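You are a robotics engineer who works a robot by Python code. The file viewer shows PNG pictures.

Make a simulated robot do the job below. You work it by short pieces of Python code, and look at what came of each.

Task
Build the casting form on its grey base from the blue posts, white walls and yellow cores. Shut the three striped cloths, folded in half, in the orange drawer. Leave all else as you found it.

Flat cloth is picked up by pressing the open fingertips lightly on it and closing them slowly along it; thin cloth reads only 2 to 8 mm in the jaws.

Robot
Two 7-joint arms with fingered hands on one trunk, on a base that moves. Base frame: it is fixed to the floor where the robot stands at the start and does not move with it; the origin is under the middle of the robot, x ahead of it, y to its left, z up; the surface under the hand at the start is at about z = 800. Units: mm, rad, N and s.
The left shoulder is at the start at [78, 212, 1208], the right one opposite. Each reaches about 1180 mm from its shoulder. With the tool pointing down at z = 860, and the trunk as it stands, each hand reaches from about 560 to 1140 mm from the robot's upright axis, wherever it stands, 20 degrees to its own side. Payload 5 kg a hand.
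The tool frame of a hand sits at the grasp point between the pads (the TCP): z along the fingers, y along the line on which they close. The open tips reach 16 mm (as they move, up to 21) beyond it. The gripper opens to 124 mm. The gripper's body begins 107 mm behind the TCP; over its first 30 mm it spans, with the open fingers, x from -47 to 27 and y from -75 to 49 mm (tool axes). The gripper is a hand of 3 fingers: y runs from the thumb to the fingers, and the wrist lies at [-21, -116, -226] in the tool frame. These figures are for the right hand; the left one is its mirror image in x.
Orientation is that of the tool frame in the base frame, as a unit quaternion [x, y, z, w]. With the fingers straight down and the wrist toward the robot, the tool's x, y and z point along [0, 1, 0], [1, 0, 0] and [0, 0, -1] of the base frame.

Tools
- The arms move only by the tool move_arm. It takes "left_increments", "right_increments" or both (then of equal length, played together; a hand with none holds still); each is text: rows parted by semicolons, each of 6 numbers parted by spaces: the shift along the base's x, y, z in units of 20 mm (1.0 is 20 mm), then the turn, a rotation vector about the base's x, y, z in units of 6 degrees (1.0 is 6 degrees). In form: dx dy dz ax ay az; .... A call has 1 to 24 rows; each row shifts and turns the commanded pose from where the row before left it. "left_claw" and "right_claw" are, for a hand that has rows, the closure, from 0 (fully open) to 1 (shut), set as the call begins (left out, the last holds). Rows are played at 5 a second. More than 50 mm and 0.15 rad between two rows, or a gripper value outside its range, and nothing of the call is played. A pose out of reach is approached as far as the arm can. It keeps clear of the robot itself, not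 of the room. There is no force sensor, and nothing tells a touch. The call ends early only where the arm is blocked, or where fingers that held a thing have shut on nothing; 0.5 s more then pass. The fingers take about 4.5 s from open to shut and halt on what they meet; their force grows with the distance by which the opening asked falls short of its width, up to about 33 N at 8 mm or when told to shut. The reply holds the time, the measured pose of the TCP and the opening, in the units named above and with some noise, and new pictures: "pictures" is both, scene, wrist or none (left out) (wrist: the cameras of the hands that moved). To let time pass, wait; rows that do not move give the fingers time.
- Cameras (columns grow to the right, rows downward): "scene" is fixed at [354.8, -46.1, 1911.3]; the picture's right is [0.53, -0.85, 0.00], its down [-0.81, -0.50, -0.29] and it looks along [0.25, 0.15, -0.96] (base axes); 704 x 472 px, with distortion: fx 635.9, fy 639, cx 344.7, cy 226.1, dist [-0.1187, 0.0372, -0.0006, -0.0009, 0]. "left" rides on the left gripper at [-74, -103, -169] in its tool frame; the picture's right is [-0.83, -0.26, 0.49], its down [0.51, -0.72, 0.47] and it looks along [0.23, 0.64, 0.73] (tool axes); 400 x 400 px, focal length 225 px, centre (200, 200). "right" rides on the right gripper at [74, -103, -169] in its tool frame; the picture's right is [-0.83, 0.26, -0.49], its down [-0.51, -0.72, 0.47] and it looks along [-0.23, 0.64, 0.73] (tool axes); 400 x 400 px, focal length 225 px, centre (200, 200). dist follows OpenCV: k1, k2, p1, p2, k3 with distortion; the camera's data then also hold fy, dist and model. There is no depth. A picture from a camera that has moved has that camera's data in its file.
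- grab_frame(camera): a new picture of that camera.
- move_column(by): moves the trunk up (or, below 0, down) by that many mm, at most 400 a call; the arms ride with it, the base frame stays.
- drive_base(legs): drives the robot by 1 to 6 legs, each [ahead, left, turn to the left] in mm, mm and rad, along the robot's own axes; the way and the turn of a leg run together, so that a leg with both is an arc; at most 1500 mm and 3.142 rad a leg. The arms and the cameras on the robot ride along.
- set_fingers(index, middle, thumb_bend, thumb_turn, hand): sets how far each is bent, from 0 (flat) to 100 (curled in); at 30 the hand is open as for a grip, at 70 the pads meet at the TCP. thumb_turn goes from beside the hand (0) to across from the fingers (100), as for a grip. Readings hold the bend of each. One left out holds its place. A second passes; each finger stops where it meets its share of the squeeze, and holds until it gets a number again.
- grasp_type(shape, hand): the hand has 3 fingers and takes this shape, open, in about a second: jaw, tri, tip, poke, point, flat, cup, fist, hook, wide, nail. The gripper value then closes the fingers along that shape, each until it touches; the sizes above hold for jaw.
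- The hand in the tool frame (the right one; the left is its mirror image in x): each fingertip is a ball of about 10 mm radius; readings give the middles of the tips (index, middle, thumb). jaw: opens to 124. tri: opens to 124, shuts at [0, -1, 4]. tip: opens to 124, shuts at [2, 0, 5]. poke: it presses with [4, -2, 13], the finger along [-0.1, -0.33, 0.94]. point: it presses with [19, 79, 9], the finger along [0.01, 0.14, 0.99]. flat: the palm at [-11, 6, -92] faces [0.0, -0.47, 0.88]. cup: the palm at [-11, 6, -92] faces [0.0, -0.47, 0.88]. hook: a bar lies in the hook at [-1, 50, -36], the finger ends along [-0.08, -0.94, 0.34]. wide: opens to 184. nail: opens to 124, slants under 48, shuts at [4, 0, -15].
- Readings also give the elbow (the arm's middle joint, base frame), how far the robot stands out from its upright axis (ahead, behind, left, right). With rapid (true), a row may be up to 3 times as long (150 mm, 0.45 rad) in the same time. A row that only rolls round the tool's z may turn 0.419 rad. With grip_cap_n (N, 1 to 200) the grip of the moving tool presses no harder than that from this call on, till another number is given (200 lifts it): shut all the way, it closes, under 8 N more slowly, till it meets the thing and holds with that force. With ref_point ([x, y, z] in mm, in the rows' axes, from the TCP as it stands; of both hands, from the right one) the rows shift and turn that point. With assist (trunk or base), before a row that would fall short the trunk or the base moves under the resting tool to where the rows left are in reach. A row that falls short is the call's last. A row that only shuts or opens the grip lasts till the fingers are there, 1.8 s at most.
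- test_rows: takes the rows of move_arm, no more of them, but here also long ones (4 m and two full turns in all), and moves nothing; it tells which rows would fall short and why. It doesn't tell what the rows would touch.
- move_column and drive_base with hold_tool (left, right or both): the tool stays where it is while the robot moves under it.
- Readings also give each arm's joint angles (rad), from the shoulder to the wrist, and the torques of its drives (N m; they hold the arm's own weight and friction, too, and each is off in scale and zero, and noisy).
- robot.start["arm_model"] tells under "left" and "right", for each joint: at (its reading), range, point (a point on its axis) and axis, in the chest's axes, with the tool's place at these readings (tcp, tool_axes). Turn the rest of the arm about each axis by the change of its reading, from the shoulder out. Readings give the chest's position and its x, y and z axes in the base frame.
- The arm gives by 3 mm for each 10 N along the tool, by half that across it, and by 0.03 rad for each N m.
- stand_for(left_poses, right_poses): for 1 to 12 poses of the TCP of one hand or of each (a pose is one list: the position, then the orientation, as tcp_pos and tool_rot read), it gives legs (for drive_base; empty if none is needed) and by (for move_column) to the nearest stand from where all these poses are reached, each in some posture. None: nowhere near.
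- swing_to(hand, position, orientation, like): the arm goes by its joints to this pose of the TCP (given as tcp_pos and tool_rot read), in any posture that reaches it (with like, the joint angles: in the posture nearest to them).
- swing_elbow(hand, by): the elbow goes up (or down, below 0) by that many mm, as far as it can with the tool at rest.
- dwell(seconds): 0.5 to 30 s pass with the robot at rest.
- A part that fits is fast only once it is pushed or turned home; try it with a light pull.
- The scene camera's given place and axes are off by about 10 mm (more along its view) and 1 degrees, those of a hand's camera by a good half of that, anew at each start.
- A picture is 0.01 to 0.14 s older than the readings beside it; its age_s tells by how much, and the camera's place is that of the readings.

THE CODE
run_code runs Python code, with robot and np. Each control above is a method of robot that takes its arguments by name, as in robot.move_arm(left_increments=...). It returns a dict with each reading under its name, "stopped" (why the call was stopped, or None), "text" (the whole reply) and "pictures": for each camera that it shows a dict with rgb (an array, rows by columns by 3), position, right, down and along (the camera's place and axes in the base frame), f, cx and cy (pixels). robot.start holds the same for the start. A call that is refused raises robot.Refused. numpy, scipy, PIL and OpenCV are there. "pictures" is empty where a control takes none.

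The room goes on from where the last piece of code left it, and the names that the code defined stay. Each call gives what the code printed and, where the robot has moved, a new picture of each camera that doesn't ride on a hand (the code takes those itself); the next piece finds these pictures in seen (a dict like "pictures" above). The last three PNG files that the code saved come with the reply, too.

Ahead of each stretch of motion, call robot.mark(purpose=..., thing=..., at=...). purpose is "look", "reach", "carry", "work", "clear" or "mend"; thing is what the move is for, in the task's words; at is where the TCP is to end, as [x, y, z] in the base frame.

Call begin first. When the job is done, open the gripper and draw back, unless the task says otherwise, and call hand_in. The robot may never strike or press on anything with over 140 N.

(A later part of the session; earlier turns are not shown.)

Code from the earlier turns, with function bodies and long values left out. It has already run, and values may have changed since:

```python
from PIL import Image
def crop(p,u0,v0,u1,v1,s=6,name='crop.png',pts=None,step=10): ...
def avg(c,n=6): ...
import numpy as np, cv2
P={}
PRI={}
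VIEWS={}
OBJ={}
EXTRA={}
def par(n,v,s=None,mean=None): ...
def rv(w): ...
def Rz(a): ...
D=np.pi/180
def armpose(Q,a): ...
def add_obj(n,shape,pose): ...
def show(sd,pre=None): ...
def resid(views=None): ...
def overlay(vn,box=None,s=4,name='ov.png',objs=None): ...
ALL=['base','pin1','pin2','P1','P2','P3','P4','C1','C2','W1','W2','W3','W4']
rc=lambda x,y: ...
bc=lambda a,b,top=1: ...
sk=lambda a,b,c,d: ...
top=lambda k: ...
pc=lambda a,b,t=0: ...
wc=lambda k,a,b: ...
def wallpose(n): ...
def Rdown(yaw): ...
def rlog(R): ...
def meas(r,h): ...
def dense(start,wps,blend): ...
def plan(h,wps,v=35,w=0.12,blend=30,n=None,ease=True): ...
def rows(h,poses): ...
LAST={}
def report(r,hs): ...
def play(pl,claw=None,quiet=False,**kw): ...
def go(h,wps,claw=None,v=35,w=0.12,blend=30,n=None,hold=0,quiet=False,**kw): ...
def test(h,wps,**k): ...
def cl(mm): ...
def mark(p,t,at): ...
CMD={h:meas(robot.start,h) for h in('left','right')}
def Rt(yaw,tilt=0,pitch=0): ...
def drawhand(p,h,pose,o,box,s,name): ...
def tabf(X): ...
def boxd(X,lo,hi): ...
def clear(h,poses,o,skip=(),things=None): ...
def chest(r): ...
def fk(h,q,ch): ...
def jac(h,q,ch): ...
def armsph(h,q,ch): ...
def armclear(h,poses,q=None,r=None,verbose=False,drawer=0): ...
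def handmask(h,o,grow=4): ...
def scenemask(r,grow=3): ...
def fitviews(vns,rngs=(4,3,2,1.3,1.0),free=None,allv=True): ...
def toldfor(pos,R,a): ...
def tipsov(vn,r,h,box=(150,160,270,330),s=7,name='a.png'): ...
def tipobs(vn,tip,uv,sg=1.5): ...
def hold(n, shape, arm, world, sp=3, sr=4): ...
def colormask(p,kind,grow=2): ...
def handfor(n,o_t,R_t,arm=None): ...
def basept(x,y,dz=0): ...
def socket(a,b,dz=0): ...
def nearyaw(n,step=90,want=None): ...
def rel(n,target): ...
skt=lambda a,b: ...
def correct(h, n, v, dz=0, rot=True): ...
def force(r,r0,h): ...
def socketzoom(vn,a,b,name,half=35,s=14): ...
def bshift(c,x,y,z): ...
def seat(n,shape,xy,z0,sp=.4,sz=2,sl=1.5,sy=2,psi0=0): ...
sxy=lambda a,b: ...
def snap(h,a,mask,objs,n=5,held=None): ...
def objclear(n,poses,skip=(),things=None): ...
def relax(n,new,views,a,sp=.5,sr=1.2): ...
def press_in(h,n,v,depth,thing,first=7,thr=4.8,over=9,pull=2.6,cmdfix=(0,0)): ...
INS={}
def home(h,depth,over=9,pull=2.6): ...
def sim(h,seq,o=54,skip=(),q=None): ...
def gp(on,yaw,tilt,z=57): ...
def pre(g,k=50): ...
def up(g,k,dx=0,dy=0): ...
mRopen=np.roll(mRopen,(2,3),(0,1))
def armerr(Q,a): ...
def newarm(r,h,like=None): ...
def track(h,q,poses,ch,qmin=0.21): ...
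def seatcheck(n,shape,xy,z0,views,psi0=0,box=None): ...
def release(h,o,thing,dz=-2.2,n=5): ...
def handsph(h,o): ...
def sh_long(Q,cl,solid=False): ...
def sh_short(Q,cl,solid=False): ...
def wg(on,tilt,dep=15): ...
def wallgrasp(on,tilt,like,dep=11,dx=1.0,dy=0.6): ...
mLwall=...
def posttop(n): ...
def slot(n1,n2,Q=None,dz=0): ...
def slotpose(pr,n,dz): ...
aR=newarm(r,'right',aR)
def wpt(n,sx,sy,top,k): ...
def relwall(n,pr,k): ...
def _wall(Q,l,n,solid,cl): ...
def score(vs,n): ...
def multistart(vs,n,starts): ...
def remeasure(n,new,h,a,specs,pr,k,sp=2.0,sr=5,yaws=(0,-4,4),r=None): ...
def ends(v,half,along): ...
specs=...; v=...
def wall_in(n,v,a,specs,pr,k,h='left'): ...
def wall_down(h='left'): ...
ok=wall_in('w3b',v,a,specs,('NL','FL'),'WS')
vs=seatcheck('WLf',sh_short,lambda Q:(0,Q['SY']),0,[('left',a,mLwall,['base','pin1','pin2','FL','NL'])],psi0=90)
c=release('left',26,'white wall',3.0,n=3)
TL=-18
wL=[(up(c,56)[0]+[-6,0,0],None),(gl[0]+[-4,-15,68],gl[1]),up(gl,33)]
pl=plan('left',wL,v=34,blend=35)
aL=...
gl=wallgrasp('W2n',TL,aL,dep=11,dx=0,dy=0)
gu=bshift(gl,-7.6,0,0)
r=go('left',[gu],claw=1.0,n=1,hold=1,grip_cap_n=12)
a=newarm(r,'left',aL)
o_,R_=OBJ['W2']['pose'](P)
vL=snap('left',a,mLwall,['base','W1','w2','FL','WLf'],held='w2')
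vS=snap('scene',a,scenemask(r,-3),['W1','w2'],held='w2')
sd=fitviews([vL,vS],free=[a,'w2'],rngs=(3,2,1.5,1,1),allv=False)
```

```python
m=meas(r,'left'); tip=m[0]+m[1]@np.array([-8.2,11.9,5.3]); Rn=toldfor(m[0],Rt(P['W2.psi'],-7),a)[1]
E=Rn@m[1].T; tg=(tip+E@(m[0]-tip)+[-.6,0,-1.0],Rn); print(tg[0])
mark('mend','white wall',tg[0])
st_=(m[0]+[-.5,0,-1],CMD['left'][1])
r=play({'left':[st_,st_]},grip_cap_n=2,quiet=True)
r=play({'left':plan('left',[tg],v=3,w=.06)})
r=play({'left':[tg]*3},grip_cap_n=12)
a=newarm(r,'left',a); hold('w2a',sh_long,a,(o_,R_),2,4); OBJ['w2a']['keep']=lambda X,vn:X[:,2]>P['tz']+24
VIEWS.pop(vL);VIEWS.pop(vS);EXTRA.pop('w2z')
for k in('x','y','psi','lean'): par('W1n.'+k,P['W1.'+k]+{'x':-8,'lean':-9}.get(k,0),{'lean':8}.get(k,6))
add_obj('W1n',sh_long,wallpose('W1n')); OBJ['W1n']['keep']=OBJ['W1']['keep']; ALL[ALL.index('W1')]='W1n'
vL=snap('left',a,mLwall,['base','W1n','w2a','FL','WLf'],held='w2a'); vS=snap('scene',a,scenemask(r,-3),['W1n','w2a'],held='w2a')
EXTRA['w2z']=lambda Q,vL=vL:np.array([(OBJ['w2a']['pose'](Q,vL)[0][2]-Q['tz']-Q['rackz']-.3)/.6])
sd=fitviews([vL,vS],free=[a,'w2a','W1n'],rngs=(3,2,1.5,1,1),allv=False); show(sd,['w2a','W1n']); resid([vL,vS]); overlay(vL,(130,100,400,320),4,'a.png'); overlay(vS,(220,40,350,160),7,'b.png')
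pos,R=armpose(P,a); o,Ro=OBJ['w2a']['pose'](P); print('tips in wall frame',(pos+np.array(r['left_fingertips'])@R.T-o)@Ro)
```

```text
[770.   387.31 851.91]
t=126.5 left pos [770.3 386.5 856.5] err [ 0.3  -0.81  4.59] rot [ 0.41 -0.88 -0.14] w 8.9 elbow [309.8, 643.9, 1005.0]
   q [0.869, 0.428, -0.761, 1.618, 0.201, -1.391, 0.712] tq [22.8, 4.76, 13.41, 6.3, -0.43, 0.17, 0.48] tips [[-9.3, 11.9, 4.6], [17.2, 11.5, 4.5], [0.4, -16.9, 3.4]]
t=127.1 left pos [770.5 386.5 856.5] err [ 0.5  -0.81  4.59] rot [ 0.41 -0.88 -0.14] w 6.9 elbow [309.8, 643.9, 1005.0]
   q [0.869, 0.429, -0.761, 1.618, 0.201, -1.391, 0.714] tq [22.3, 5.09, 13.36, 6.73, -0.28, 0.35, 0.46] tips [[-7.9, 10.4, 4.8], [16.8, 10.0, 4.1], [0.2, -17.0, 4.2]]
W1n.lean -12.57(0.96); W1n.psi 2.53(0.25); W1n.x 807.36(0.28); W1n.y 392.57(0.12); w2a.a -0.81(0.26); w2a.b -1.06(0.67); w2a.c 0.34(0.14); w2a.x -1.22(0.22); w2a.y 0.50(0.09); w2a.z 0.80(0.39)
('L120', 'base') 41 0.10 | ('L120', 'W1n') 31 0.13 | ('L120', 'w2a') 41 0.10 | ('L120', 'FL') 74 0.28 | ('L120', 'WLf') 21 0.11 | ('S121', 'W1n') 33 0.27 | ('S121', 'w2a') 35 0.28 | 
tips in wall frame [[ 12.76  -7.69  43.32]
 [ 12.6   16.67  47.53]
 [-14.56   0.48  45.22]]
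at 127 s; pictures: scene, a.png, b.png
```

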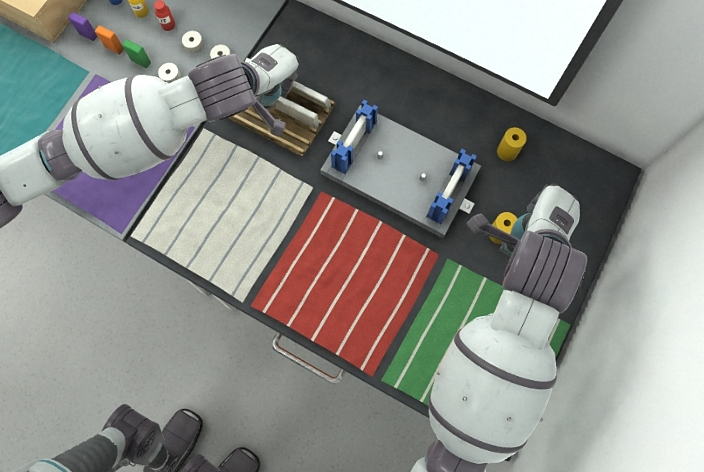

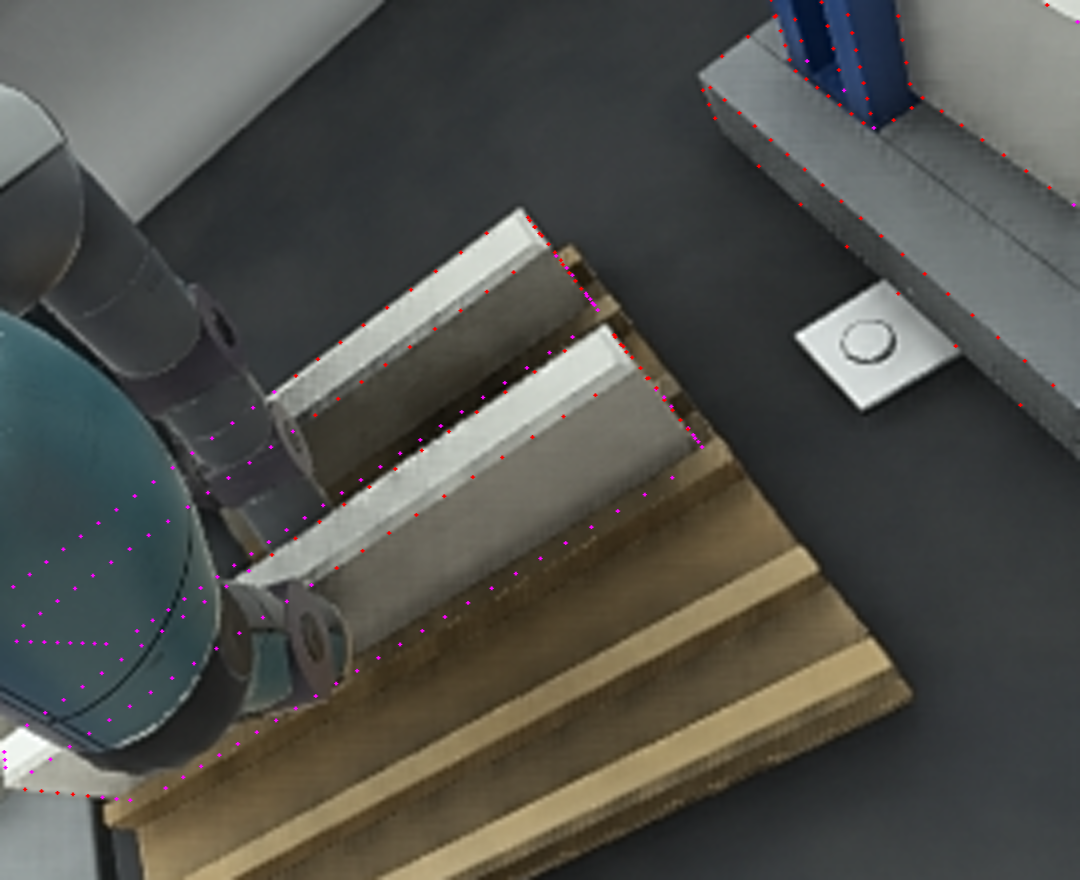

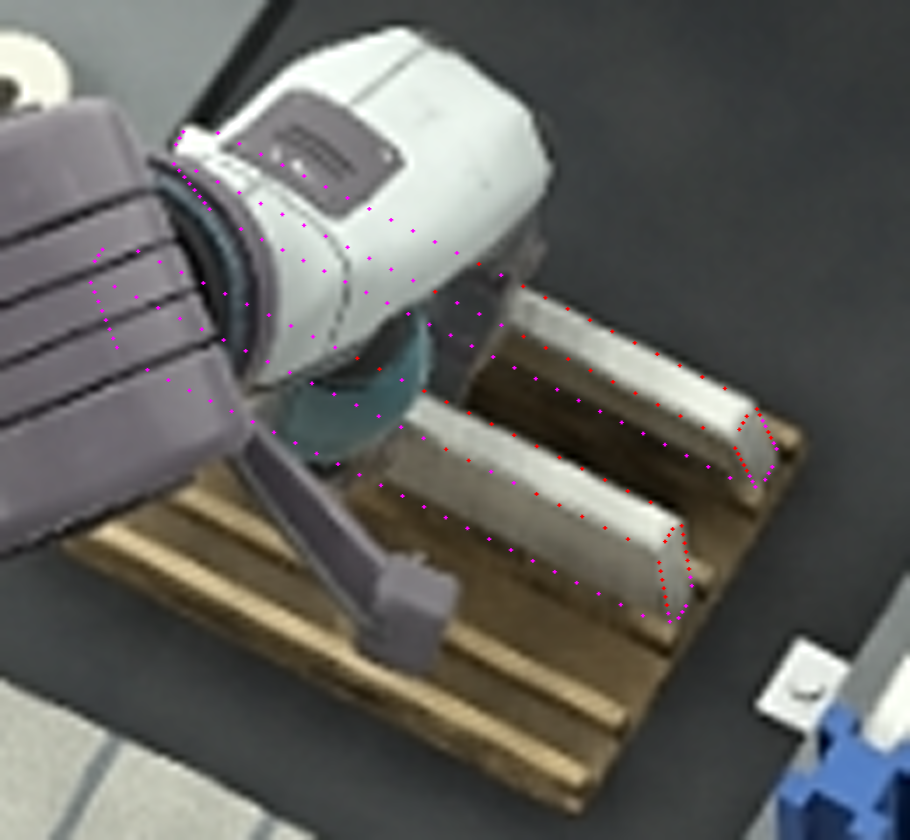

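```python
o_t,ang=slotpose(('FR','FL'),'w2a',5); tgt=handfor('w2a',o_t,Rz((P['base.psi']+ang)*D)); m=meas(r,'left')
mark('carry','white wall',tgt[0])
r=go('left',[(m[0]+[0,0,4],None),(m[0]+[-1,0,32],None)],v=12,blend=3)
del OBJ['w2a']['keep']
a,vs,_=remeasure('w2a','w2b','left',a,[('left',None,mLwall,['base','FL','WLf'])],None,None,sp=1,sr=2,yaws=(0,))
pos,R=armpose(P,a); o,Ro=OBJ['w2b']['pose'](P); print(o,rlog(Ro)/D,'tips in wall frame',(pos+np.array(r['left_fingertips'])@R.T-o)@Ro); overlay(vs[0],(100,100,400,330),4,'a.png')
```

```text
t=128.5 left pos [769.8 386.  888.7] err [ 0.3 -0.5  0.2] rot [ 0.08 -0.25  0.06] w 6.6 elbow [319.1, 645.1, 1012.9]
   q [0.895, 0.429, -0.74, 1.655, 0.232, -1.457, 0.695] tq [28.76, 3.51, 17.47, 9.89, -0.98, 0.87, 0.4] tips [[-8.9, 11.3, 4.4], [14.9, 12.9, 5.1], [-0.4, -14.9, 4.1]]
w2b.a -0.38(0.19); w2b.b 3.69(0.19); w2b.c -1.68(0.12); w2b.x 0.77(0.29); w2b.y -0.09(0.09); w2b.z -0.03(0.47)
score 54.50565123484452
[764.6  388.72 838.57] [-1.54  3.1   1.8 ] tips in wall frame [[ 13.47  -8.3   44.24]
 [ 14.41  15.37  47.17]
 [-12.95  -0.48  44.26]]
at 129 s; pictures: scene, a.png
```

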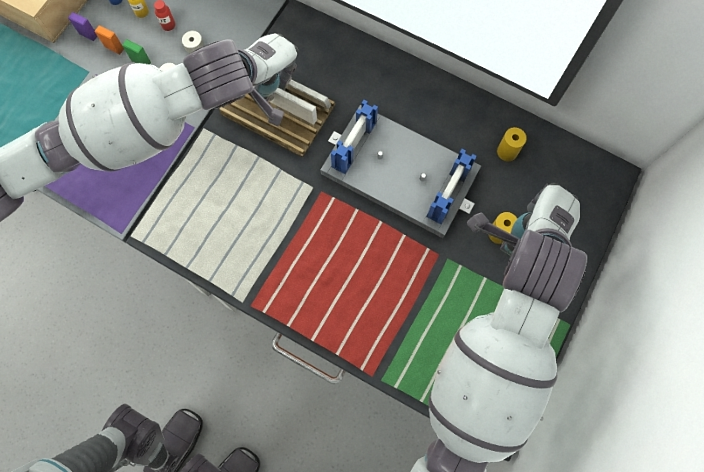

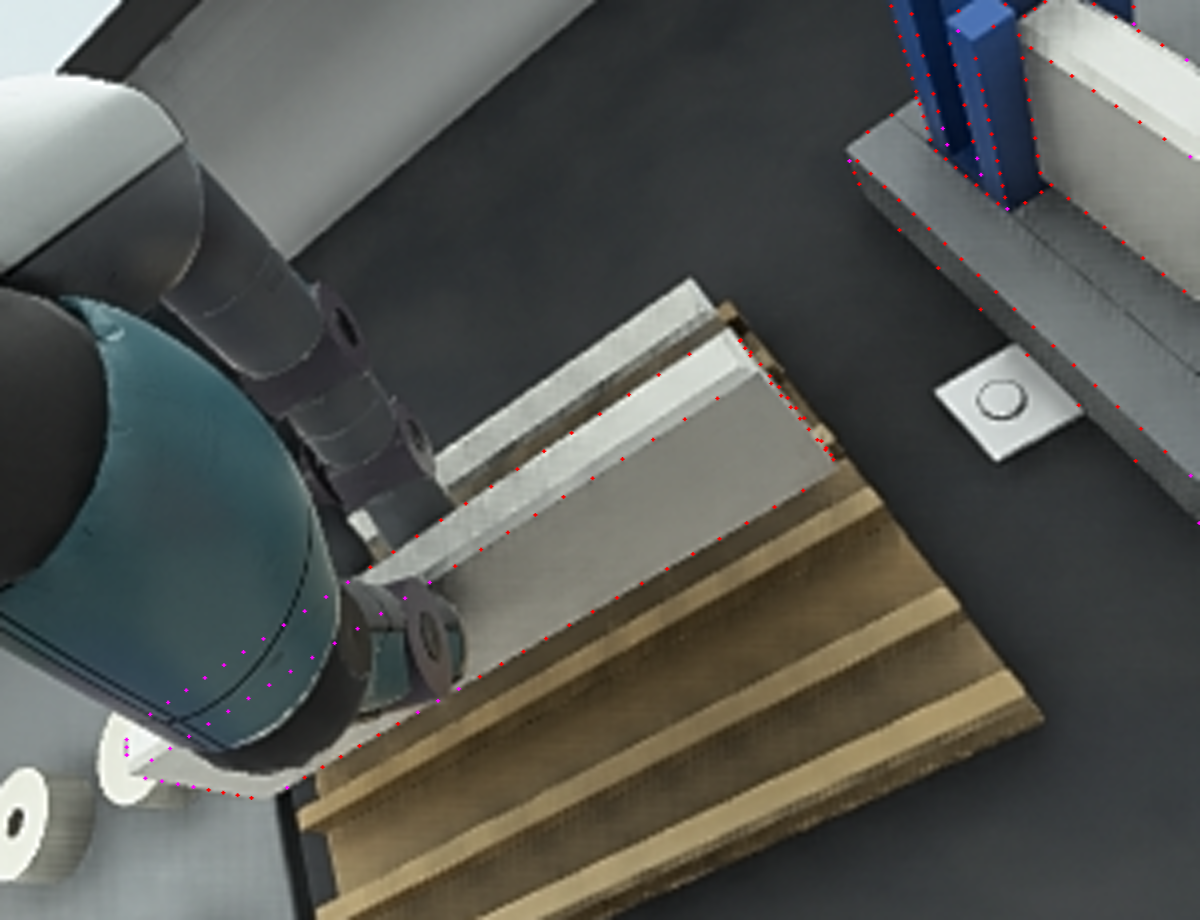

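```python
tgt=handfor('w2b',o_t,Rz((P['base.psi']+ang)*D)); p0=CMD['left'][0]
wps=[((775,386,955),None),(tgt[0]+[-3,10,18],tgt[1]),tgt]
pl=plan('left',wps,v=28,blend=22); pf=plan('left',wps,v=8,blend=22); oc=objclear('w2b',pf); hc=clear('left',pf,8); print(len(pl),tgt[0],hc,oc); armclear('left',pl)
if min(oc.values())>3:
    r=go('left',wps,v=28,blend=22)
    mRobs=mRopen
    specs=[('left',None,mLwall,['base','pin1','pin2','FL','NL','NR','FR','WR','WLf']),('right',aR,mRobs,['base','pin2','FR','NR','WR','C1','C2']),('scene',None,scenemask(r,-5),['base','NL','FL','FR','NR','WR','WLf'])]
    a,vs,v=remeasure('w2b','w2c','left',a,specs,('FR','FL'),'WL',sp=1.2,sr=3,yaws=(0,-2,2))
    overlay(vs[0],(0,60,400,400),3,'a.png'); overlay(vs[1],(0,90,140,300),5,'b.png'); overlay(vs[2],(330,70,500,230),6,'c.png')
```

```text
14 [831.29 116.53 938.99] {'W1n': 25} {'W1n': 29.1, 'FL': 7.2, 'FR': 6.9, 'WR': 18.6, 'WLf': 18.2}
{'table': 147, 'rwall': 325, 'panel': 204, 'other': 58, 'qlim%': 42, '-ik': 0} elbow [ 488.88  478.3  1219.07] q [ 1.53  0.1  -1.57  1.22  0.6  -1.36  1.28]
t=131.8 left pos [832.2 117.6 939. ] err [0.91 1.07 0.01] rot [ 0.18 -0.14  0.12] w 5.6 elbow [421.0, 426.0, 1077.1]
   q [1.161, -0.026, -0.948, 1.223, 0.066, -1.503, 0.88] tq [33.38, -6.59, 14.63, 10.22, -1.21, 0.83, 0.47] tips [[-8.8, 12.1, 4.5], [16.5, 12.8, 5.2], [-0.4, -14.9, 4.1]]
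w2c.a -0.22(0.13); w2c.b -0.88(0.16); w2c.c 0.43(0.08); w2c.x -0.17(0.19); w2c.y -0.17(0.08); w2c.z -0.22(0.29)
score 92.97918754297062
rel xyz, lean x y, yaw [ 2.75  1.97  4.4  -1.33  0.12  0.58] sd [0.16 0.1  0.28 0.16 0.12 0.09]
at 132 s; pictures: scene, a.png, b.png, c.png
```

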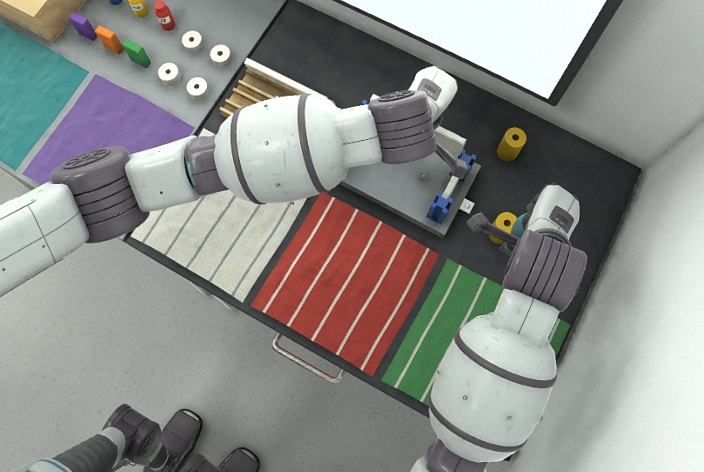

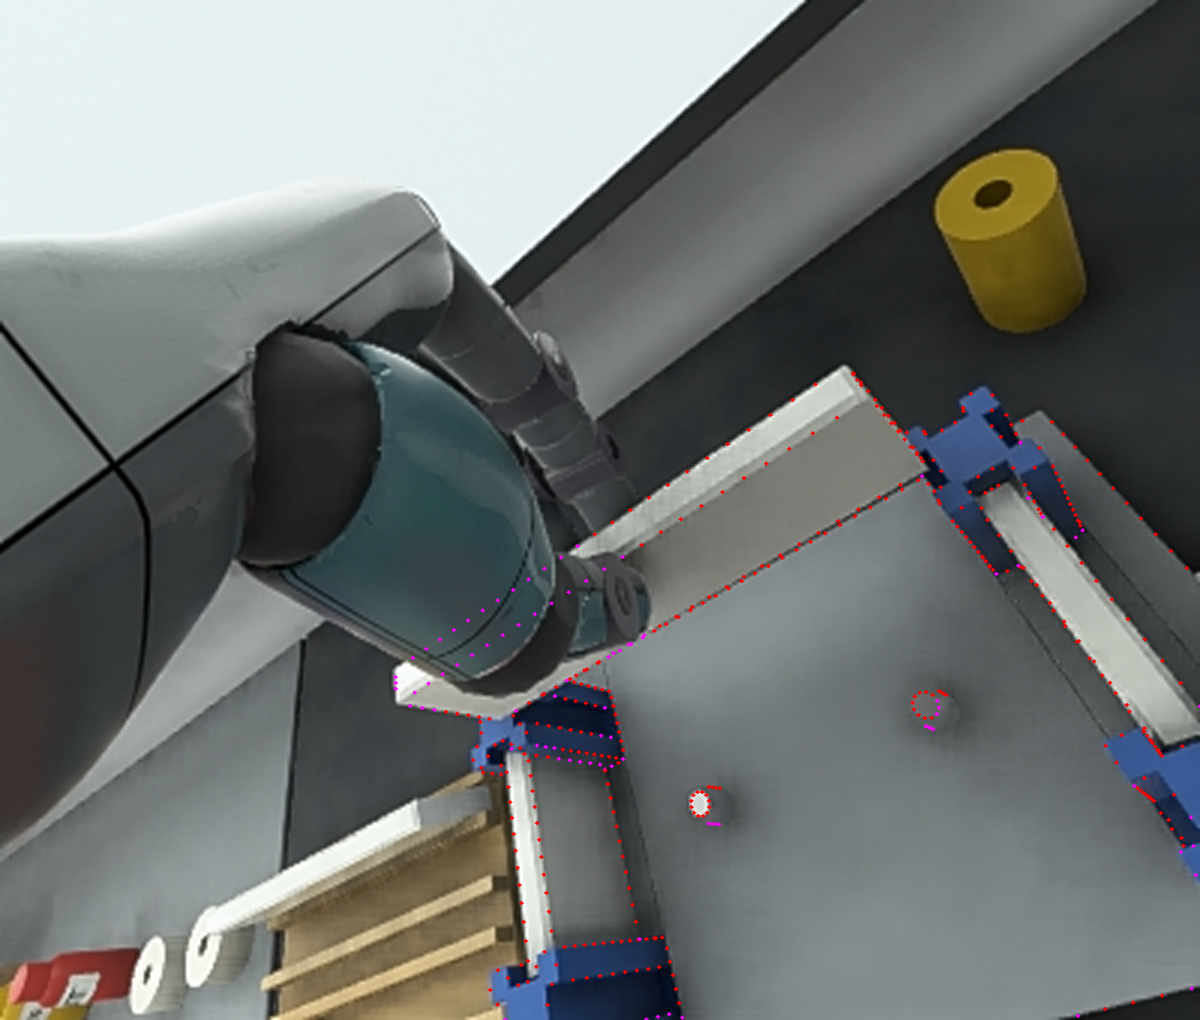

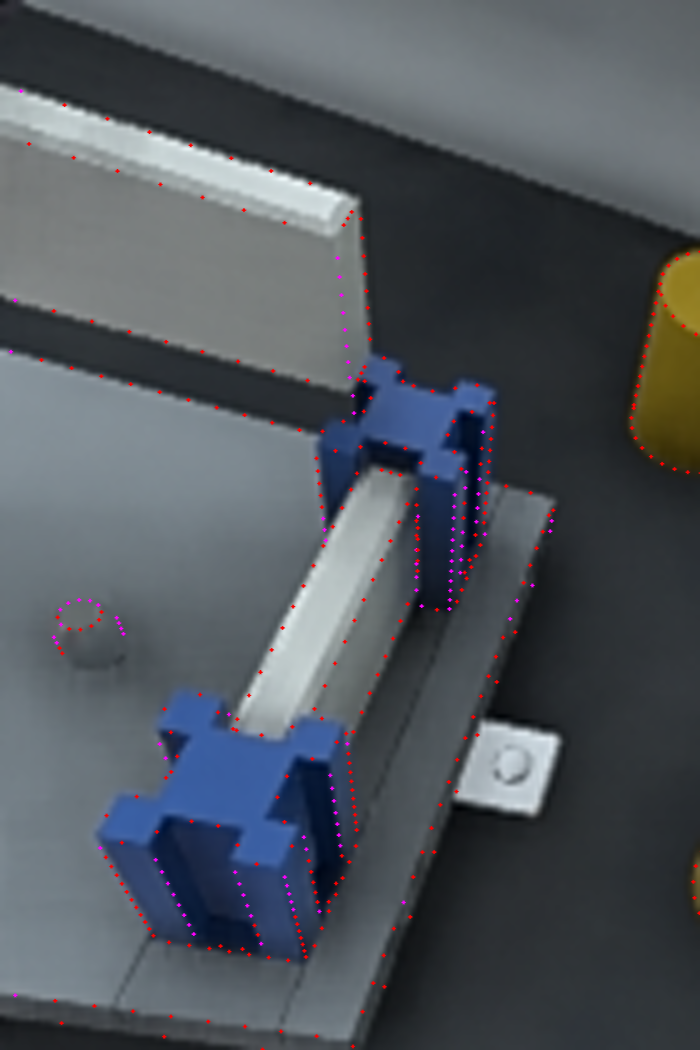

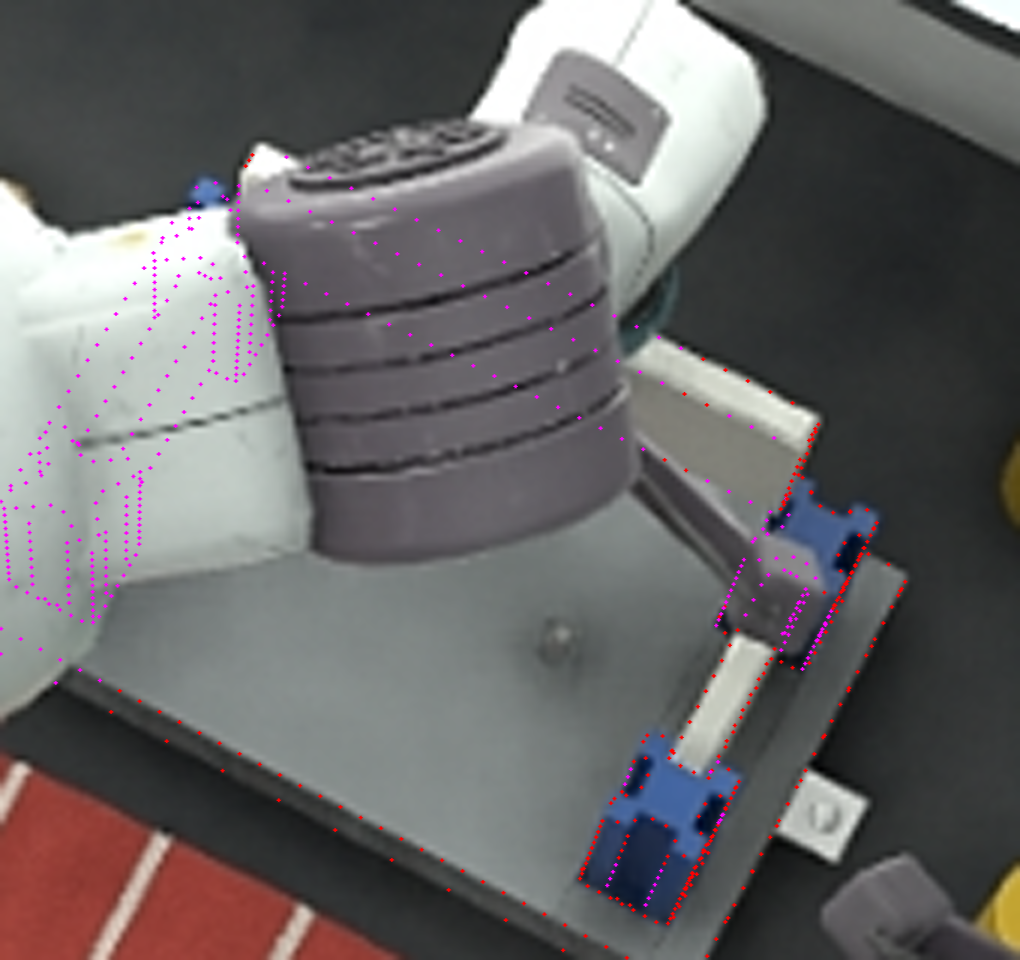

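```python
def refresh(vs,n,pr,k):
    for q in('t9','FR','NR','NL'): PRI[q+'.z']=(0,.4)
    sd=fitviews(vs,free=list({VIEWS[x]['arm'] for x in vs if VIEWS[x]['arm']})+[n,'t9','FR','NR','NL','WR','WLf'],rngs=(1,1),allv=False); show(sd,['t9','FR','NR','NL']); E=slot(*pr); print(E,np.linalg.norm(E[0]-E[1])+4); return relwall(n,pr,k)
v=refresh(vs,'w2c',('FR','FL'),'WL')
ok=wall_in('w2c',v,a,specs,('FR','FL'),'WL'); print(ok); a=INS['a']
Image.fromarray(avg('left',2)['rgb']).resize((1000,1000),Image.LANCZOS).save('a.png'); crop(avg('right',2),0,90,140,300,5,'b.png')
```

```text
FR.a 0.26(0.18); FR.b -0.15(0.31); FR.c 0.34(0.23); FR.x 0.34(0.35); FR.y -0.00(0.20); FR.z -0.25(0.28); NL.a 0.33(0.41); NL.b 0.53(0.22); NL.c -0.33(0.43); NL.x 0.01(0.25); NL.y -0.09(0.38); NL.z -0.05(0.37); NR.a 0.27(0.14); NR.b 0.29(0.23); NR.c 0.54(0.21); NR.x 0.36(0.26); NR.y 0.01(0.15); NR.z -0.25(0.30); t9.a 0.02(0.43); t9.b -0.21(0.31); t9.c -0.88(0.55); t9.x -0.18(0.31); t9.y 0.18(0.36); t9.z -0.01(0.37)
[array([ 46.98, -88.96,  83.18]), array([46.29, 88.77, 83.37])] 181.72455329849222
rel xyz, lean x y, yaw [ 2.56  1.88  4.62 -1.39  0.02  0.5 ] sd [0.22 0.25 0.35 0.17 0.13 0.13]
t=133.2 left pos [830.7 115.1 927.7] err [ 0.67  0.54 -0.64] rot [ 0.04 -0.35  0.05] w 5.6 elbow [419.0, 423.0, 1075.0]
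   q [1.155, -0.031, -0.944, 1.203, 0.077, -1.489, 0.867] tq [33.88, -7.52, 14.28, 10.16, -1.33, 0.85, 0.51] tips [[-8.8, 12.1, 4.5], [16.5, 12.8, 5.2], [-0.4, -14.9, 4.1]]
in 6.68004153731215 [ 0.81 -1.12 -0.07]
w2ci.a 0.10(0.15); w2ci.b 0.21(0.19); w2ci.c -0.02(0.10); w2ci.x 0.02(0.19); w2ci.y 0.34(0.08); w2ci.z 0.39(0.29)
score 85.85806131775468
rel xyz, lean x y, yaw [ 0.02 -0.32 -6.36  0.2   0.07 -0.08] sd [0.19 0.11 0.29 0.2  0.14 0.1 ]
t=135.2 left pos [830.3 114.4 873.9] err [ 0.27 -0.16  4.22] rot [ 0.04 -0.35  0.05] w 4.6 elbow [416.0, 427.0, 1072.1]
   q [1.15, -0.021, -1.031, 1.127, 0.105, -1.396, 0.939] tq [28.71, -6.11, 11.69, 7.79, -0.27, 0.49, 0.49] tips [[-8.8, 12.1, 4.5], [16.5, 12.8, 5.2], [-0.4, -14.9, 4.1]]
in 60.48004153731222 [ 0.31 -1.12 -6.66]
True
at 135 s; pictures: scene, a.png, b.png
```

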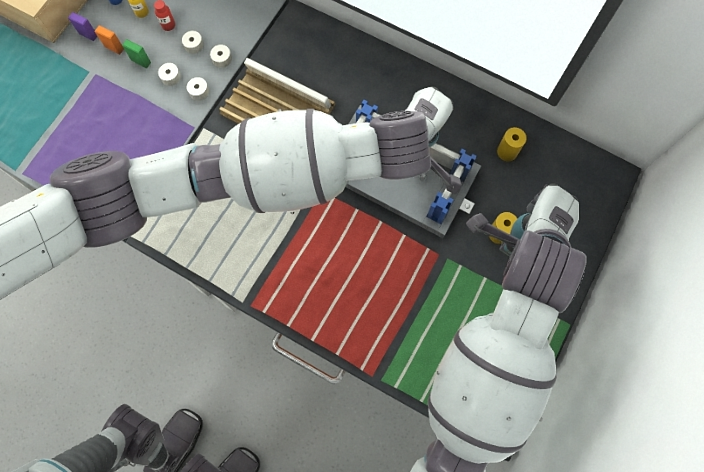

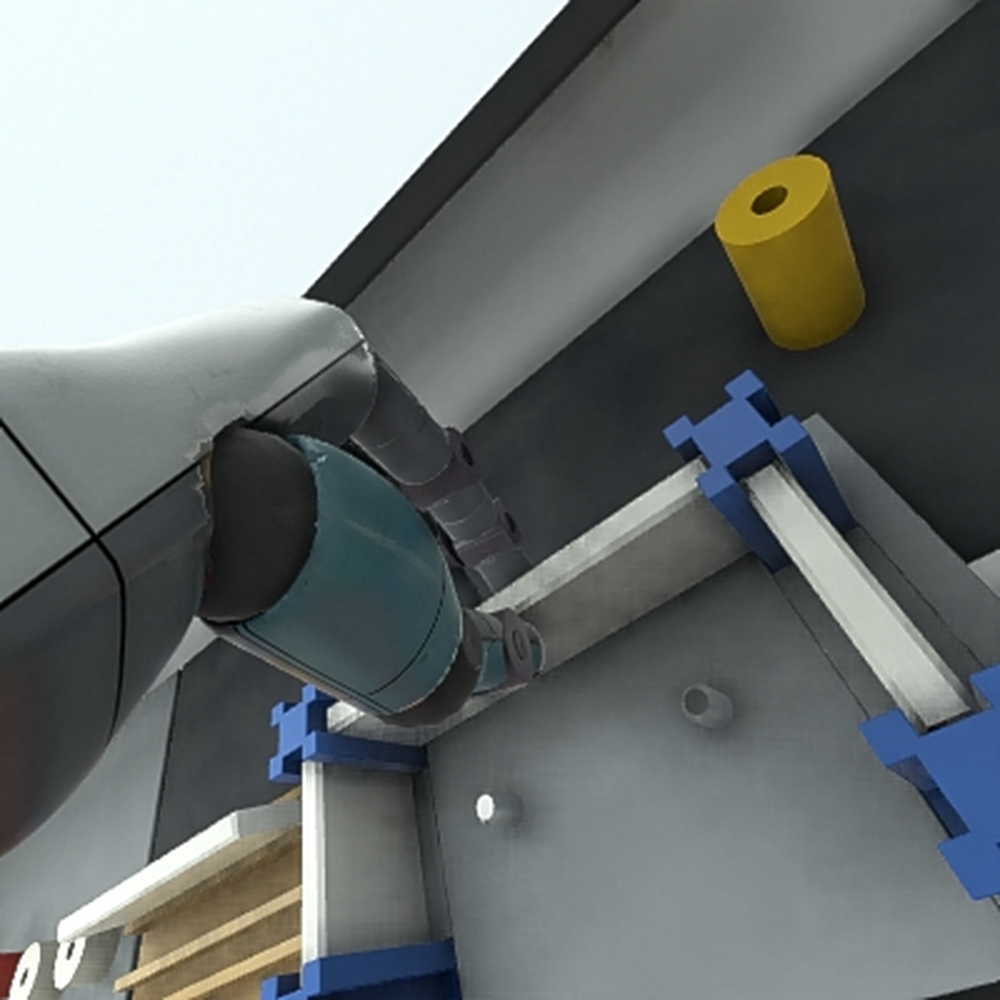

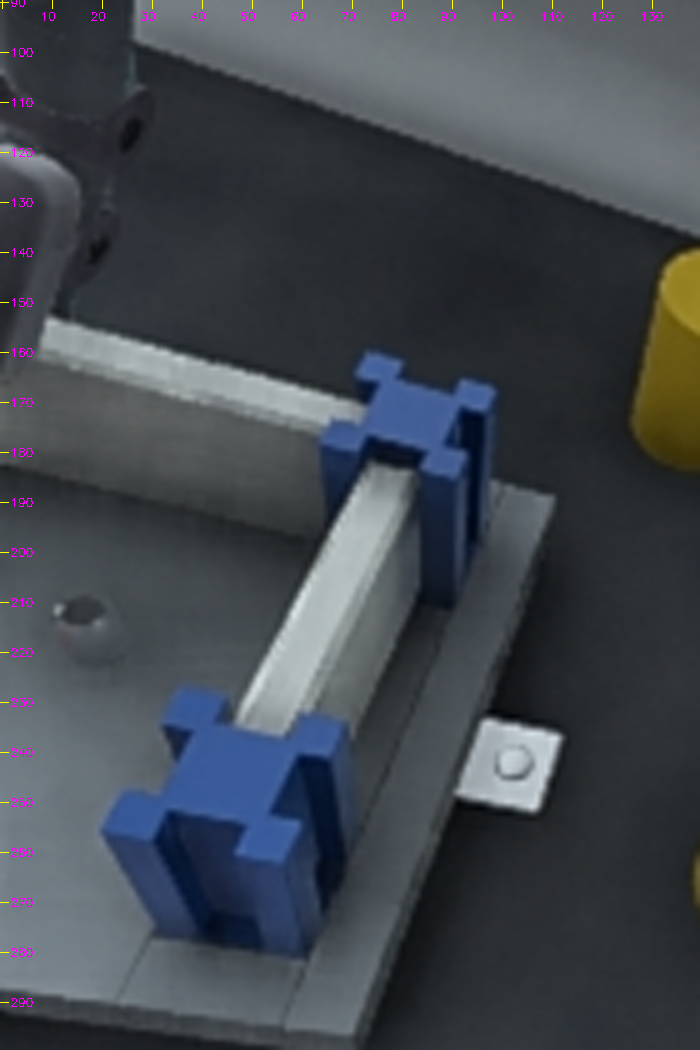

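```python
vs=seatcheck('WF',sh_long,lambda Q:(Q['SX'],0),0,[('left',a,mLwall,['base','pin1','pin2','FL','NL','FR','NR','WR','WLf']),('right',aR,mRobs,['base','FR','NR','WR','C1','C2'])])
ALL.append('WF'); c=release('left',28,'white wall',3.5,n=4)
def wallgrasp2(on,tilt,like,dep=13):
    o,Rw=OBJ[on]['pose'](P,None); return toldfor(o+Rw@np.array([.6,0,P['WH']-dep]),Rw@Rt(0,tilt),like)
gl=wallgrasp2('W1n',-10,aL); axis=OBJ['W1n']['pose'](P)[1][:,2]
wL=[(up(c,52)[0],None),(gl[0]+axis*78+[0,-25,0],gl[1]),(gl[0]+axis*35,gl[1])]
pl=plan('left',wL,v=34,blend=32); print(len(pl),clear('left',plan('left',wL,v=8,blend=32),28)); armclear('left',pl)
if LAST['r']['left_grip_width']>20:
    mark('reach','white wall',gl[0]); r=play({'left':pl})
    aL=newarm(r,'left',aL)
    vL=snap('left',aL,mLwall,['base','W1n','FL','WLf','WF']); vS=snap('scene',None,scenemask(r,0),['base','FL','NL','FR','NR','WR','WLf','WF','W1n'])
    sd=fitviews([vL,vS],free=[aL],rngs=(3,2),allv=False); sd=fitviews([vL,vS],free=[aL,'W1n','WF'],rngs=(2,1.5,1,1),allv=False); show(sd); overlay(vL,None,3,'a.png')
```

```text
WF.a 0.39(0.41); WF.b -0.57(0.23); WF.c 0.43(0.25); WF.x 0.10(0.32); WF.y -0.12(0.34); WF.z 0.71(0.64)
open 27.1
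12 {'base': 38, 'W1n': 16, 'FL': 27, 'WLf': 31, 'WF': 6}
{'table': 211, 'rwall': 324, 'panel': 200, 'other': 70, 'qlim%': 47, '-ik': 0} elbow [ 408.27  717.62 1201.15] q [ 1.45  0.62 -1.65  1.64  0.33 -1.19  1.38]
t=139.3 left pos [803.6 388.5 879.6] err [ 0.03  0.6  -0.63] rot [0.22 0.12 0.3 ] w 27.7 elbow [330.9, 674.9, 1041.9]
   q [0.972, 0.508, -0.96, 1.637, 0.084, -1.288, 0.915] tq [27.58, 4.62, 19.34, 8.75, -1.38, 0.76, 0.53] tips [[-7.9, 24.5, 4.9], [15.7, 24.3, 4.7], [0.1, -25.2, 3.5]]
W1n.lean -12.84(0.88); W1n.psi 2.85(0.18); W1n.x 806.90(0.24); W1n.y 392.62(0.17); WF.a -2.01(0.49); WF.b -0.18(0.23); WF.c -0.72(0.24); WF.x 0.07(0.36); WF.y 0.29(0.38); WF.z 0.71(0.90); aL138.a -0.04(0.09); aL138.b -0.01(0.14); aL138.c 0.09(0.10); aL138.x -0.25(0.30); aL138.y 2.26(0.16); aL138.z -0.35(0.27)
at 139 s; pictures: scene, a.png
```

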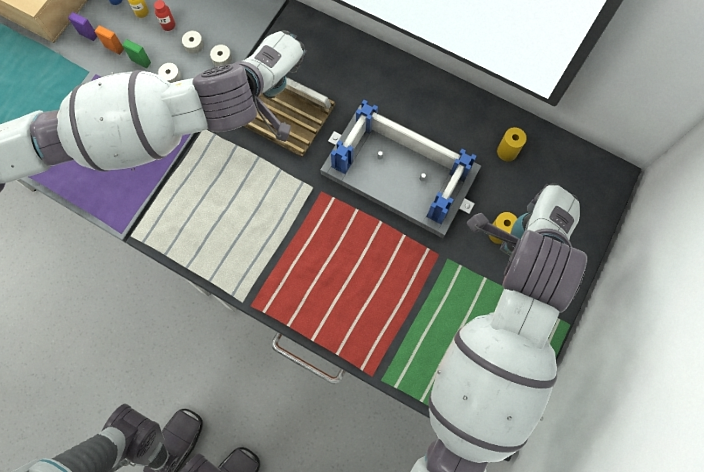

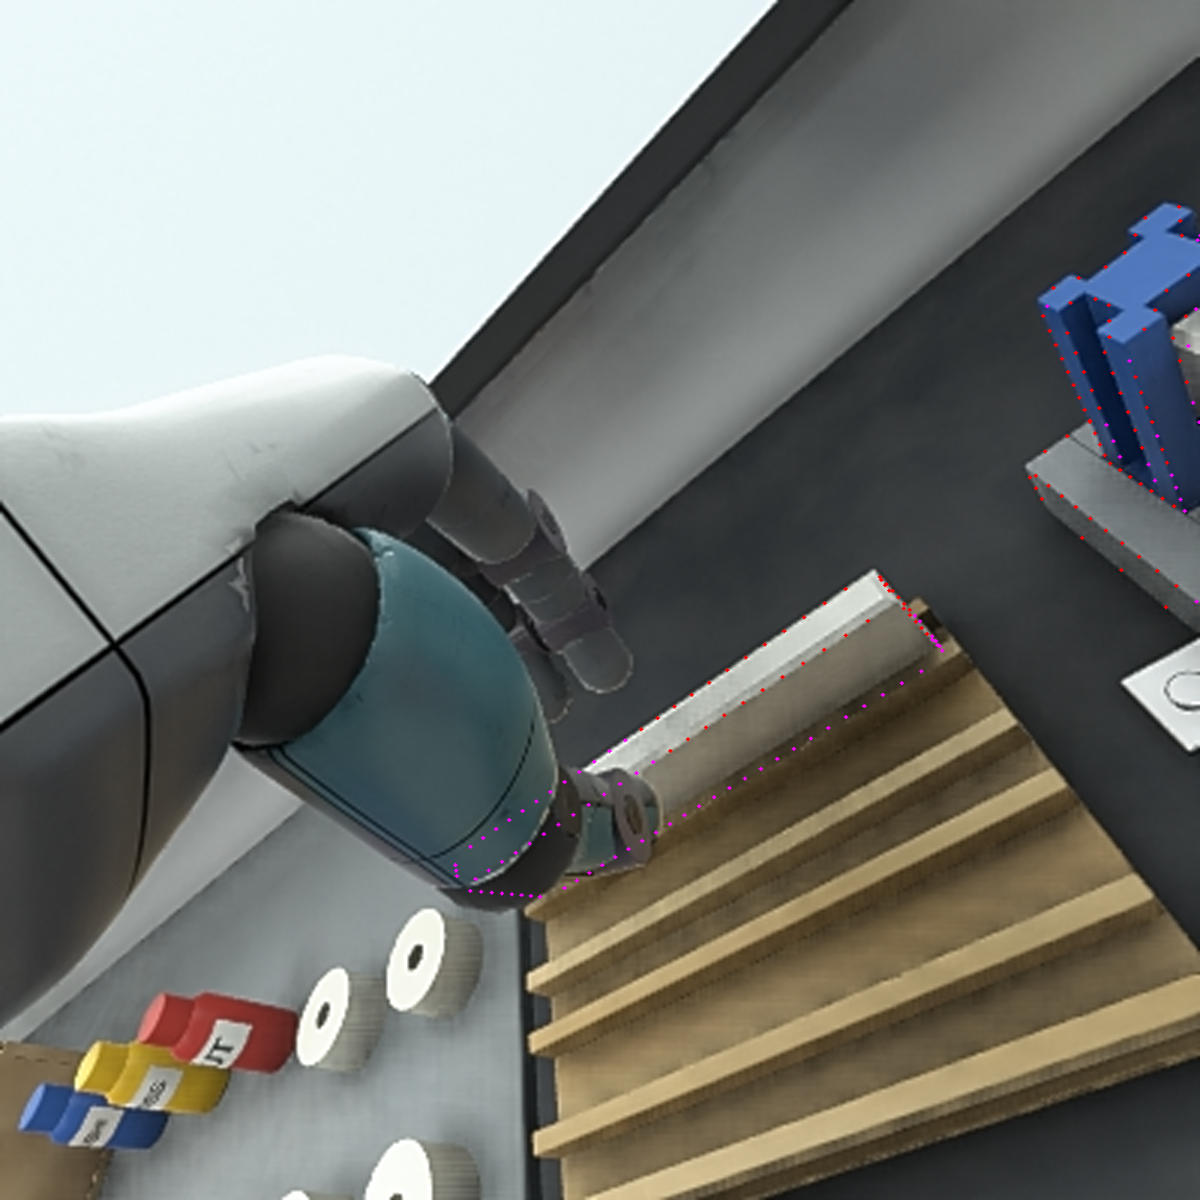

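```python
for c_ in 'xyzabc': P['WF.'+c_]=0
gl=wallgrasp2('W1n',-10,aL)
r=go('left',[gl],v=14,quiet=True)
r=go('left',[gl],claw=1.0,n=1,hold=1,grip_cap_n=12)
a=newarm(r,'left',aL); hold('w1',sh_long,a,OBJ['W1n']['pose'](P),1.5,3); OBJ['w1']['keep']=lambda X,vn:X[:,2]>P['tz']+24
vL=snap('left',a,mLwall,['base','w1','FL','WLf'],held='w1')
EXTRA['w1z']=lambda Q,vL=vL:np.array([(OBJ['w1']['pose'](Q,vL)[0][2]-Q['tz']-Q['rackz']-1)/.7])
sd=fitviews([vL],free=[a,'w1'],rngs=(2,1.5,1,1),allv=False); show(sd,['w1']); ALL.remove('W1n')
o_t,ang=slotpose(('NR','NL'),'w1',5); tgt=handfor('w1',o_t,Rz((P['base.psi']+ang)*D)); p0=CMD['left'][0]
wps=[(p0+axis*40,None),((785,385,950),Rt(3,-10,0)),(tgt[0]+[0,10,18],tgt[1]),tgt]
pl=plan('left',wps,v=28,blend=22); pf=plan('left',wps,v=8,blend=22); oc=objclear('w1',pf); hc=clear('left',pf,8); print(len(pl),tgt[0],hc,oc); armclear('left',pl)
if min(oc.values())>3 and 4<r['left_grip_width']<14:
    mark('carry','white wall',tgt[0]); r=go('left',wps,v=28,blend=22); del OBJ['w1']['keep']
    specs=[('left',None,mLwall,['base','pin1','pin2','FL','NL','NR','FR','WR','WLf','WF']),('right',aR,mRobs,['base','pin2','FR','NR','WR','WF','C1','C2']),('scene',None,scenemask(r,-5),['base','NL','FL','FR','NR','WR','WLf','WF'])]
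    a,vs,v=remeasure('w1','w1b','left',a,specs,('NR','NL'),'WL',sp=1.2,sr=3,yaws=(0,-2,2))
    overlay(vs[0],(0,60,400,400),3,'a.png'); overlay(vs[1],(0,120,140,330),5,'b.png'); overlay(vs[2],(300,90,500,250),5,'c.png')
```

```text
t=142.0 left pos [810.8 389.1 846. ] err [ 0.24  0.57 -0.55] rot [ 0.02 -0.22  0.07] w 6.6 elbow [325.0, 666.0, 1029.9]
   q [0.946, 0.489, -0.963, 1.574, 0.038, -1.218, 0.937] tq [27.25, 3.91, 18.54, 9.12, -1.17, 0.65, 0.48] tips [[-7.9, 13.0, 5.7], [15.7, 13.9, 4.1], [0.2, -14.3, 2.8]]
w1.a 0.53(0.38); w1.b -0.33(1.05); w1.c 0.44(0.31); w1.x 0.33(0.69); w1.y -0.41(0.10); w1.z -0.62(0.77)
16 [736.66 112.13 928.65] {'table': 33} {'NL': 6.6, 'NR': 7.5, 'WR': 18.4, 'WLf': 17.5}
{'table': 160, 'rwall': 325, 'panel': 228, 'other': 34, 'qlim%': 34, '-ik': 0} elbow [ 481.93  509.97 1200.19] q [ 1.49  0.16 -1.57  1.48  0.6  -1.51  1.36]
t=145.7 left pos [736.9 113.  927.9] err [ 0.24  0.87 -0.75] rot [ 0.34 -0.38  0.21] w 6.6 elbow [408.1, 468.1, 1057.1]
   q [1.121, 0.066, -1.072, 1.48, 0.152, -1.669, 0.977] tq [30.26, -6.02, 17.51, 9.46, -1.26, 0.63, 0.5] tips [[-7.4, 13.3, 5.5], [15.7, 13.9, 4.1], [-0.2, -13.9, 3.3]]
w1b.a 1.03(0.15); w1b.b 1.59(0.23); w1b.c -1.52(0.14); w1b.x -1.29(0.27); w1b.y 0.14(0.07); w1b.z 1.67(0.42)
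score 62.26008446549018
rel xyz, lean x y, yaw [-1.31  2.12  4.8   1.12 -1.33 -1.33] sd [0.23 0.11 0.42 0.22 0.15 0.14]
at 146 s; pictures: scene, a.png, b.png, c.png
```

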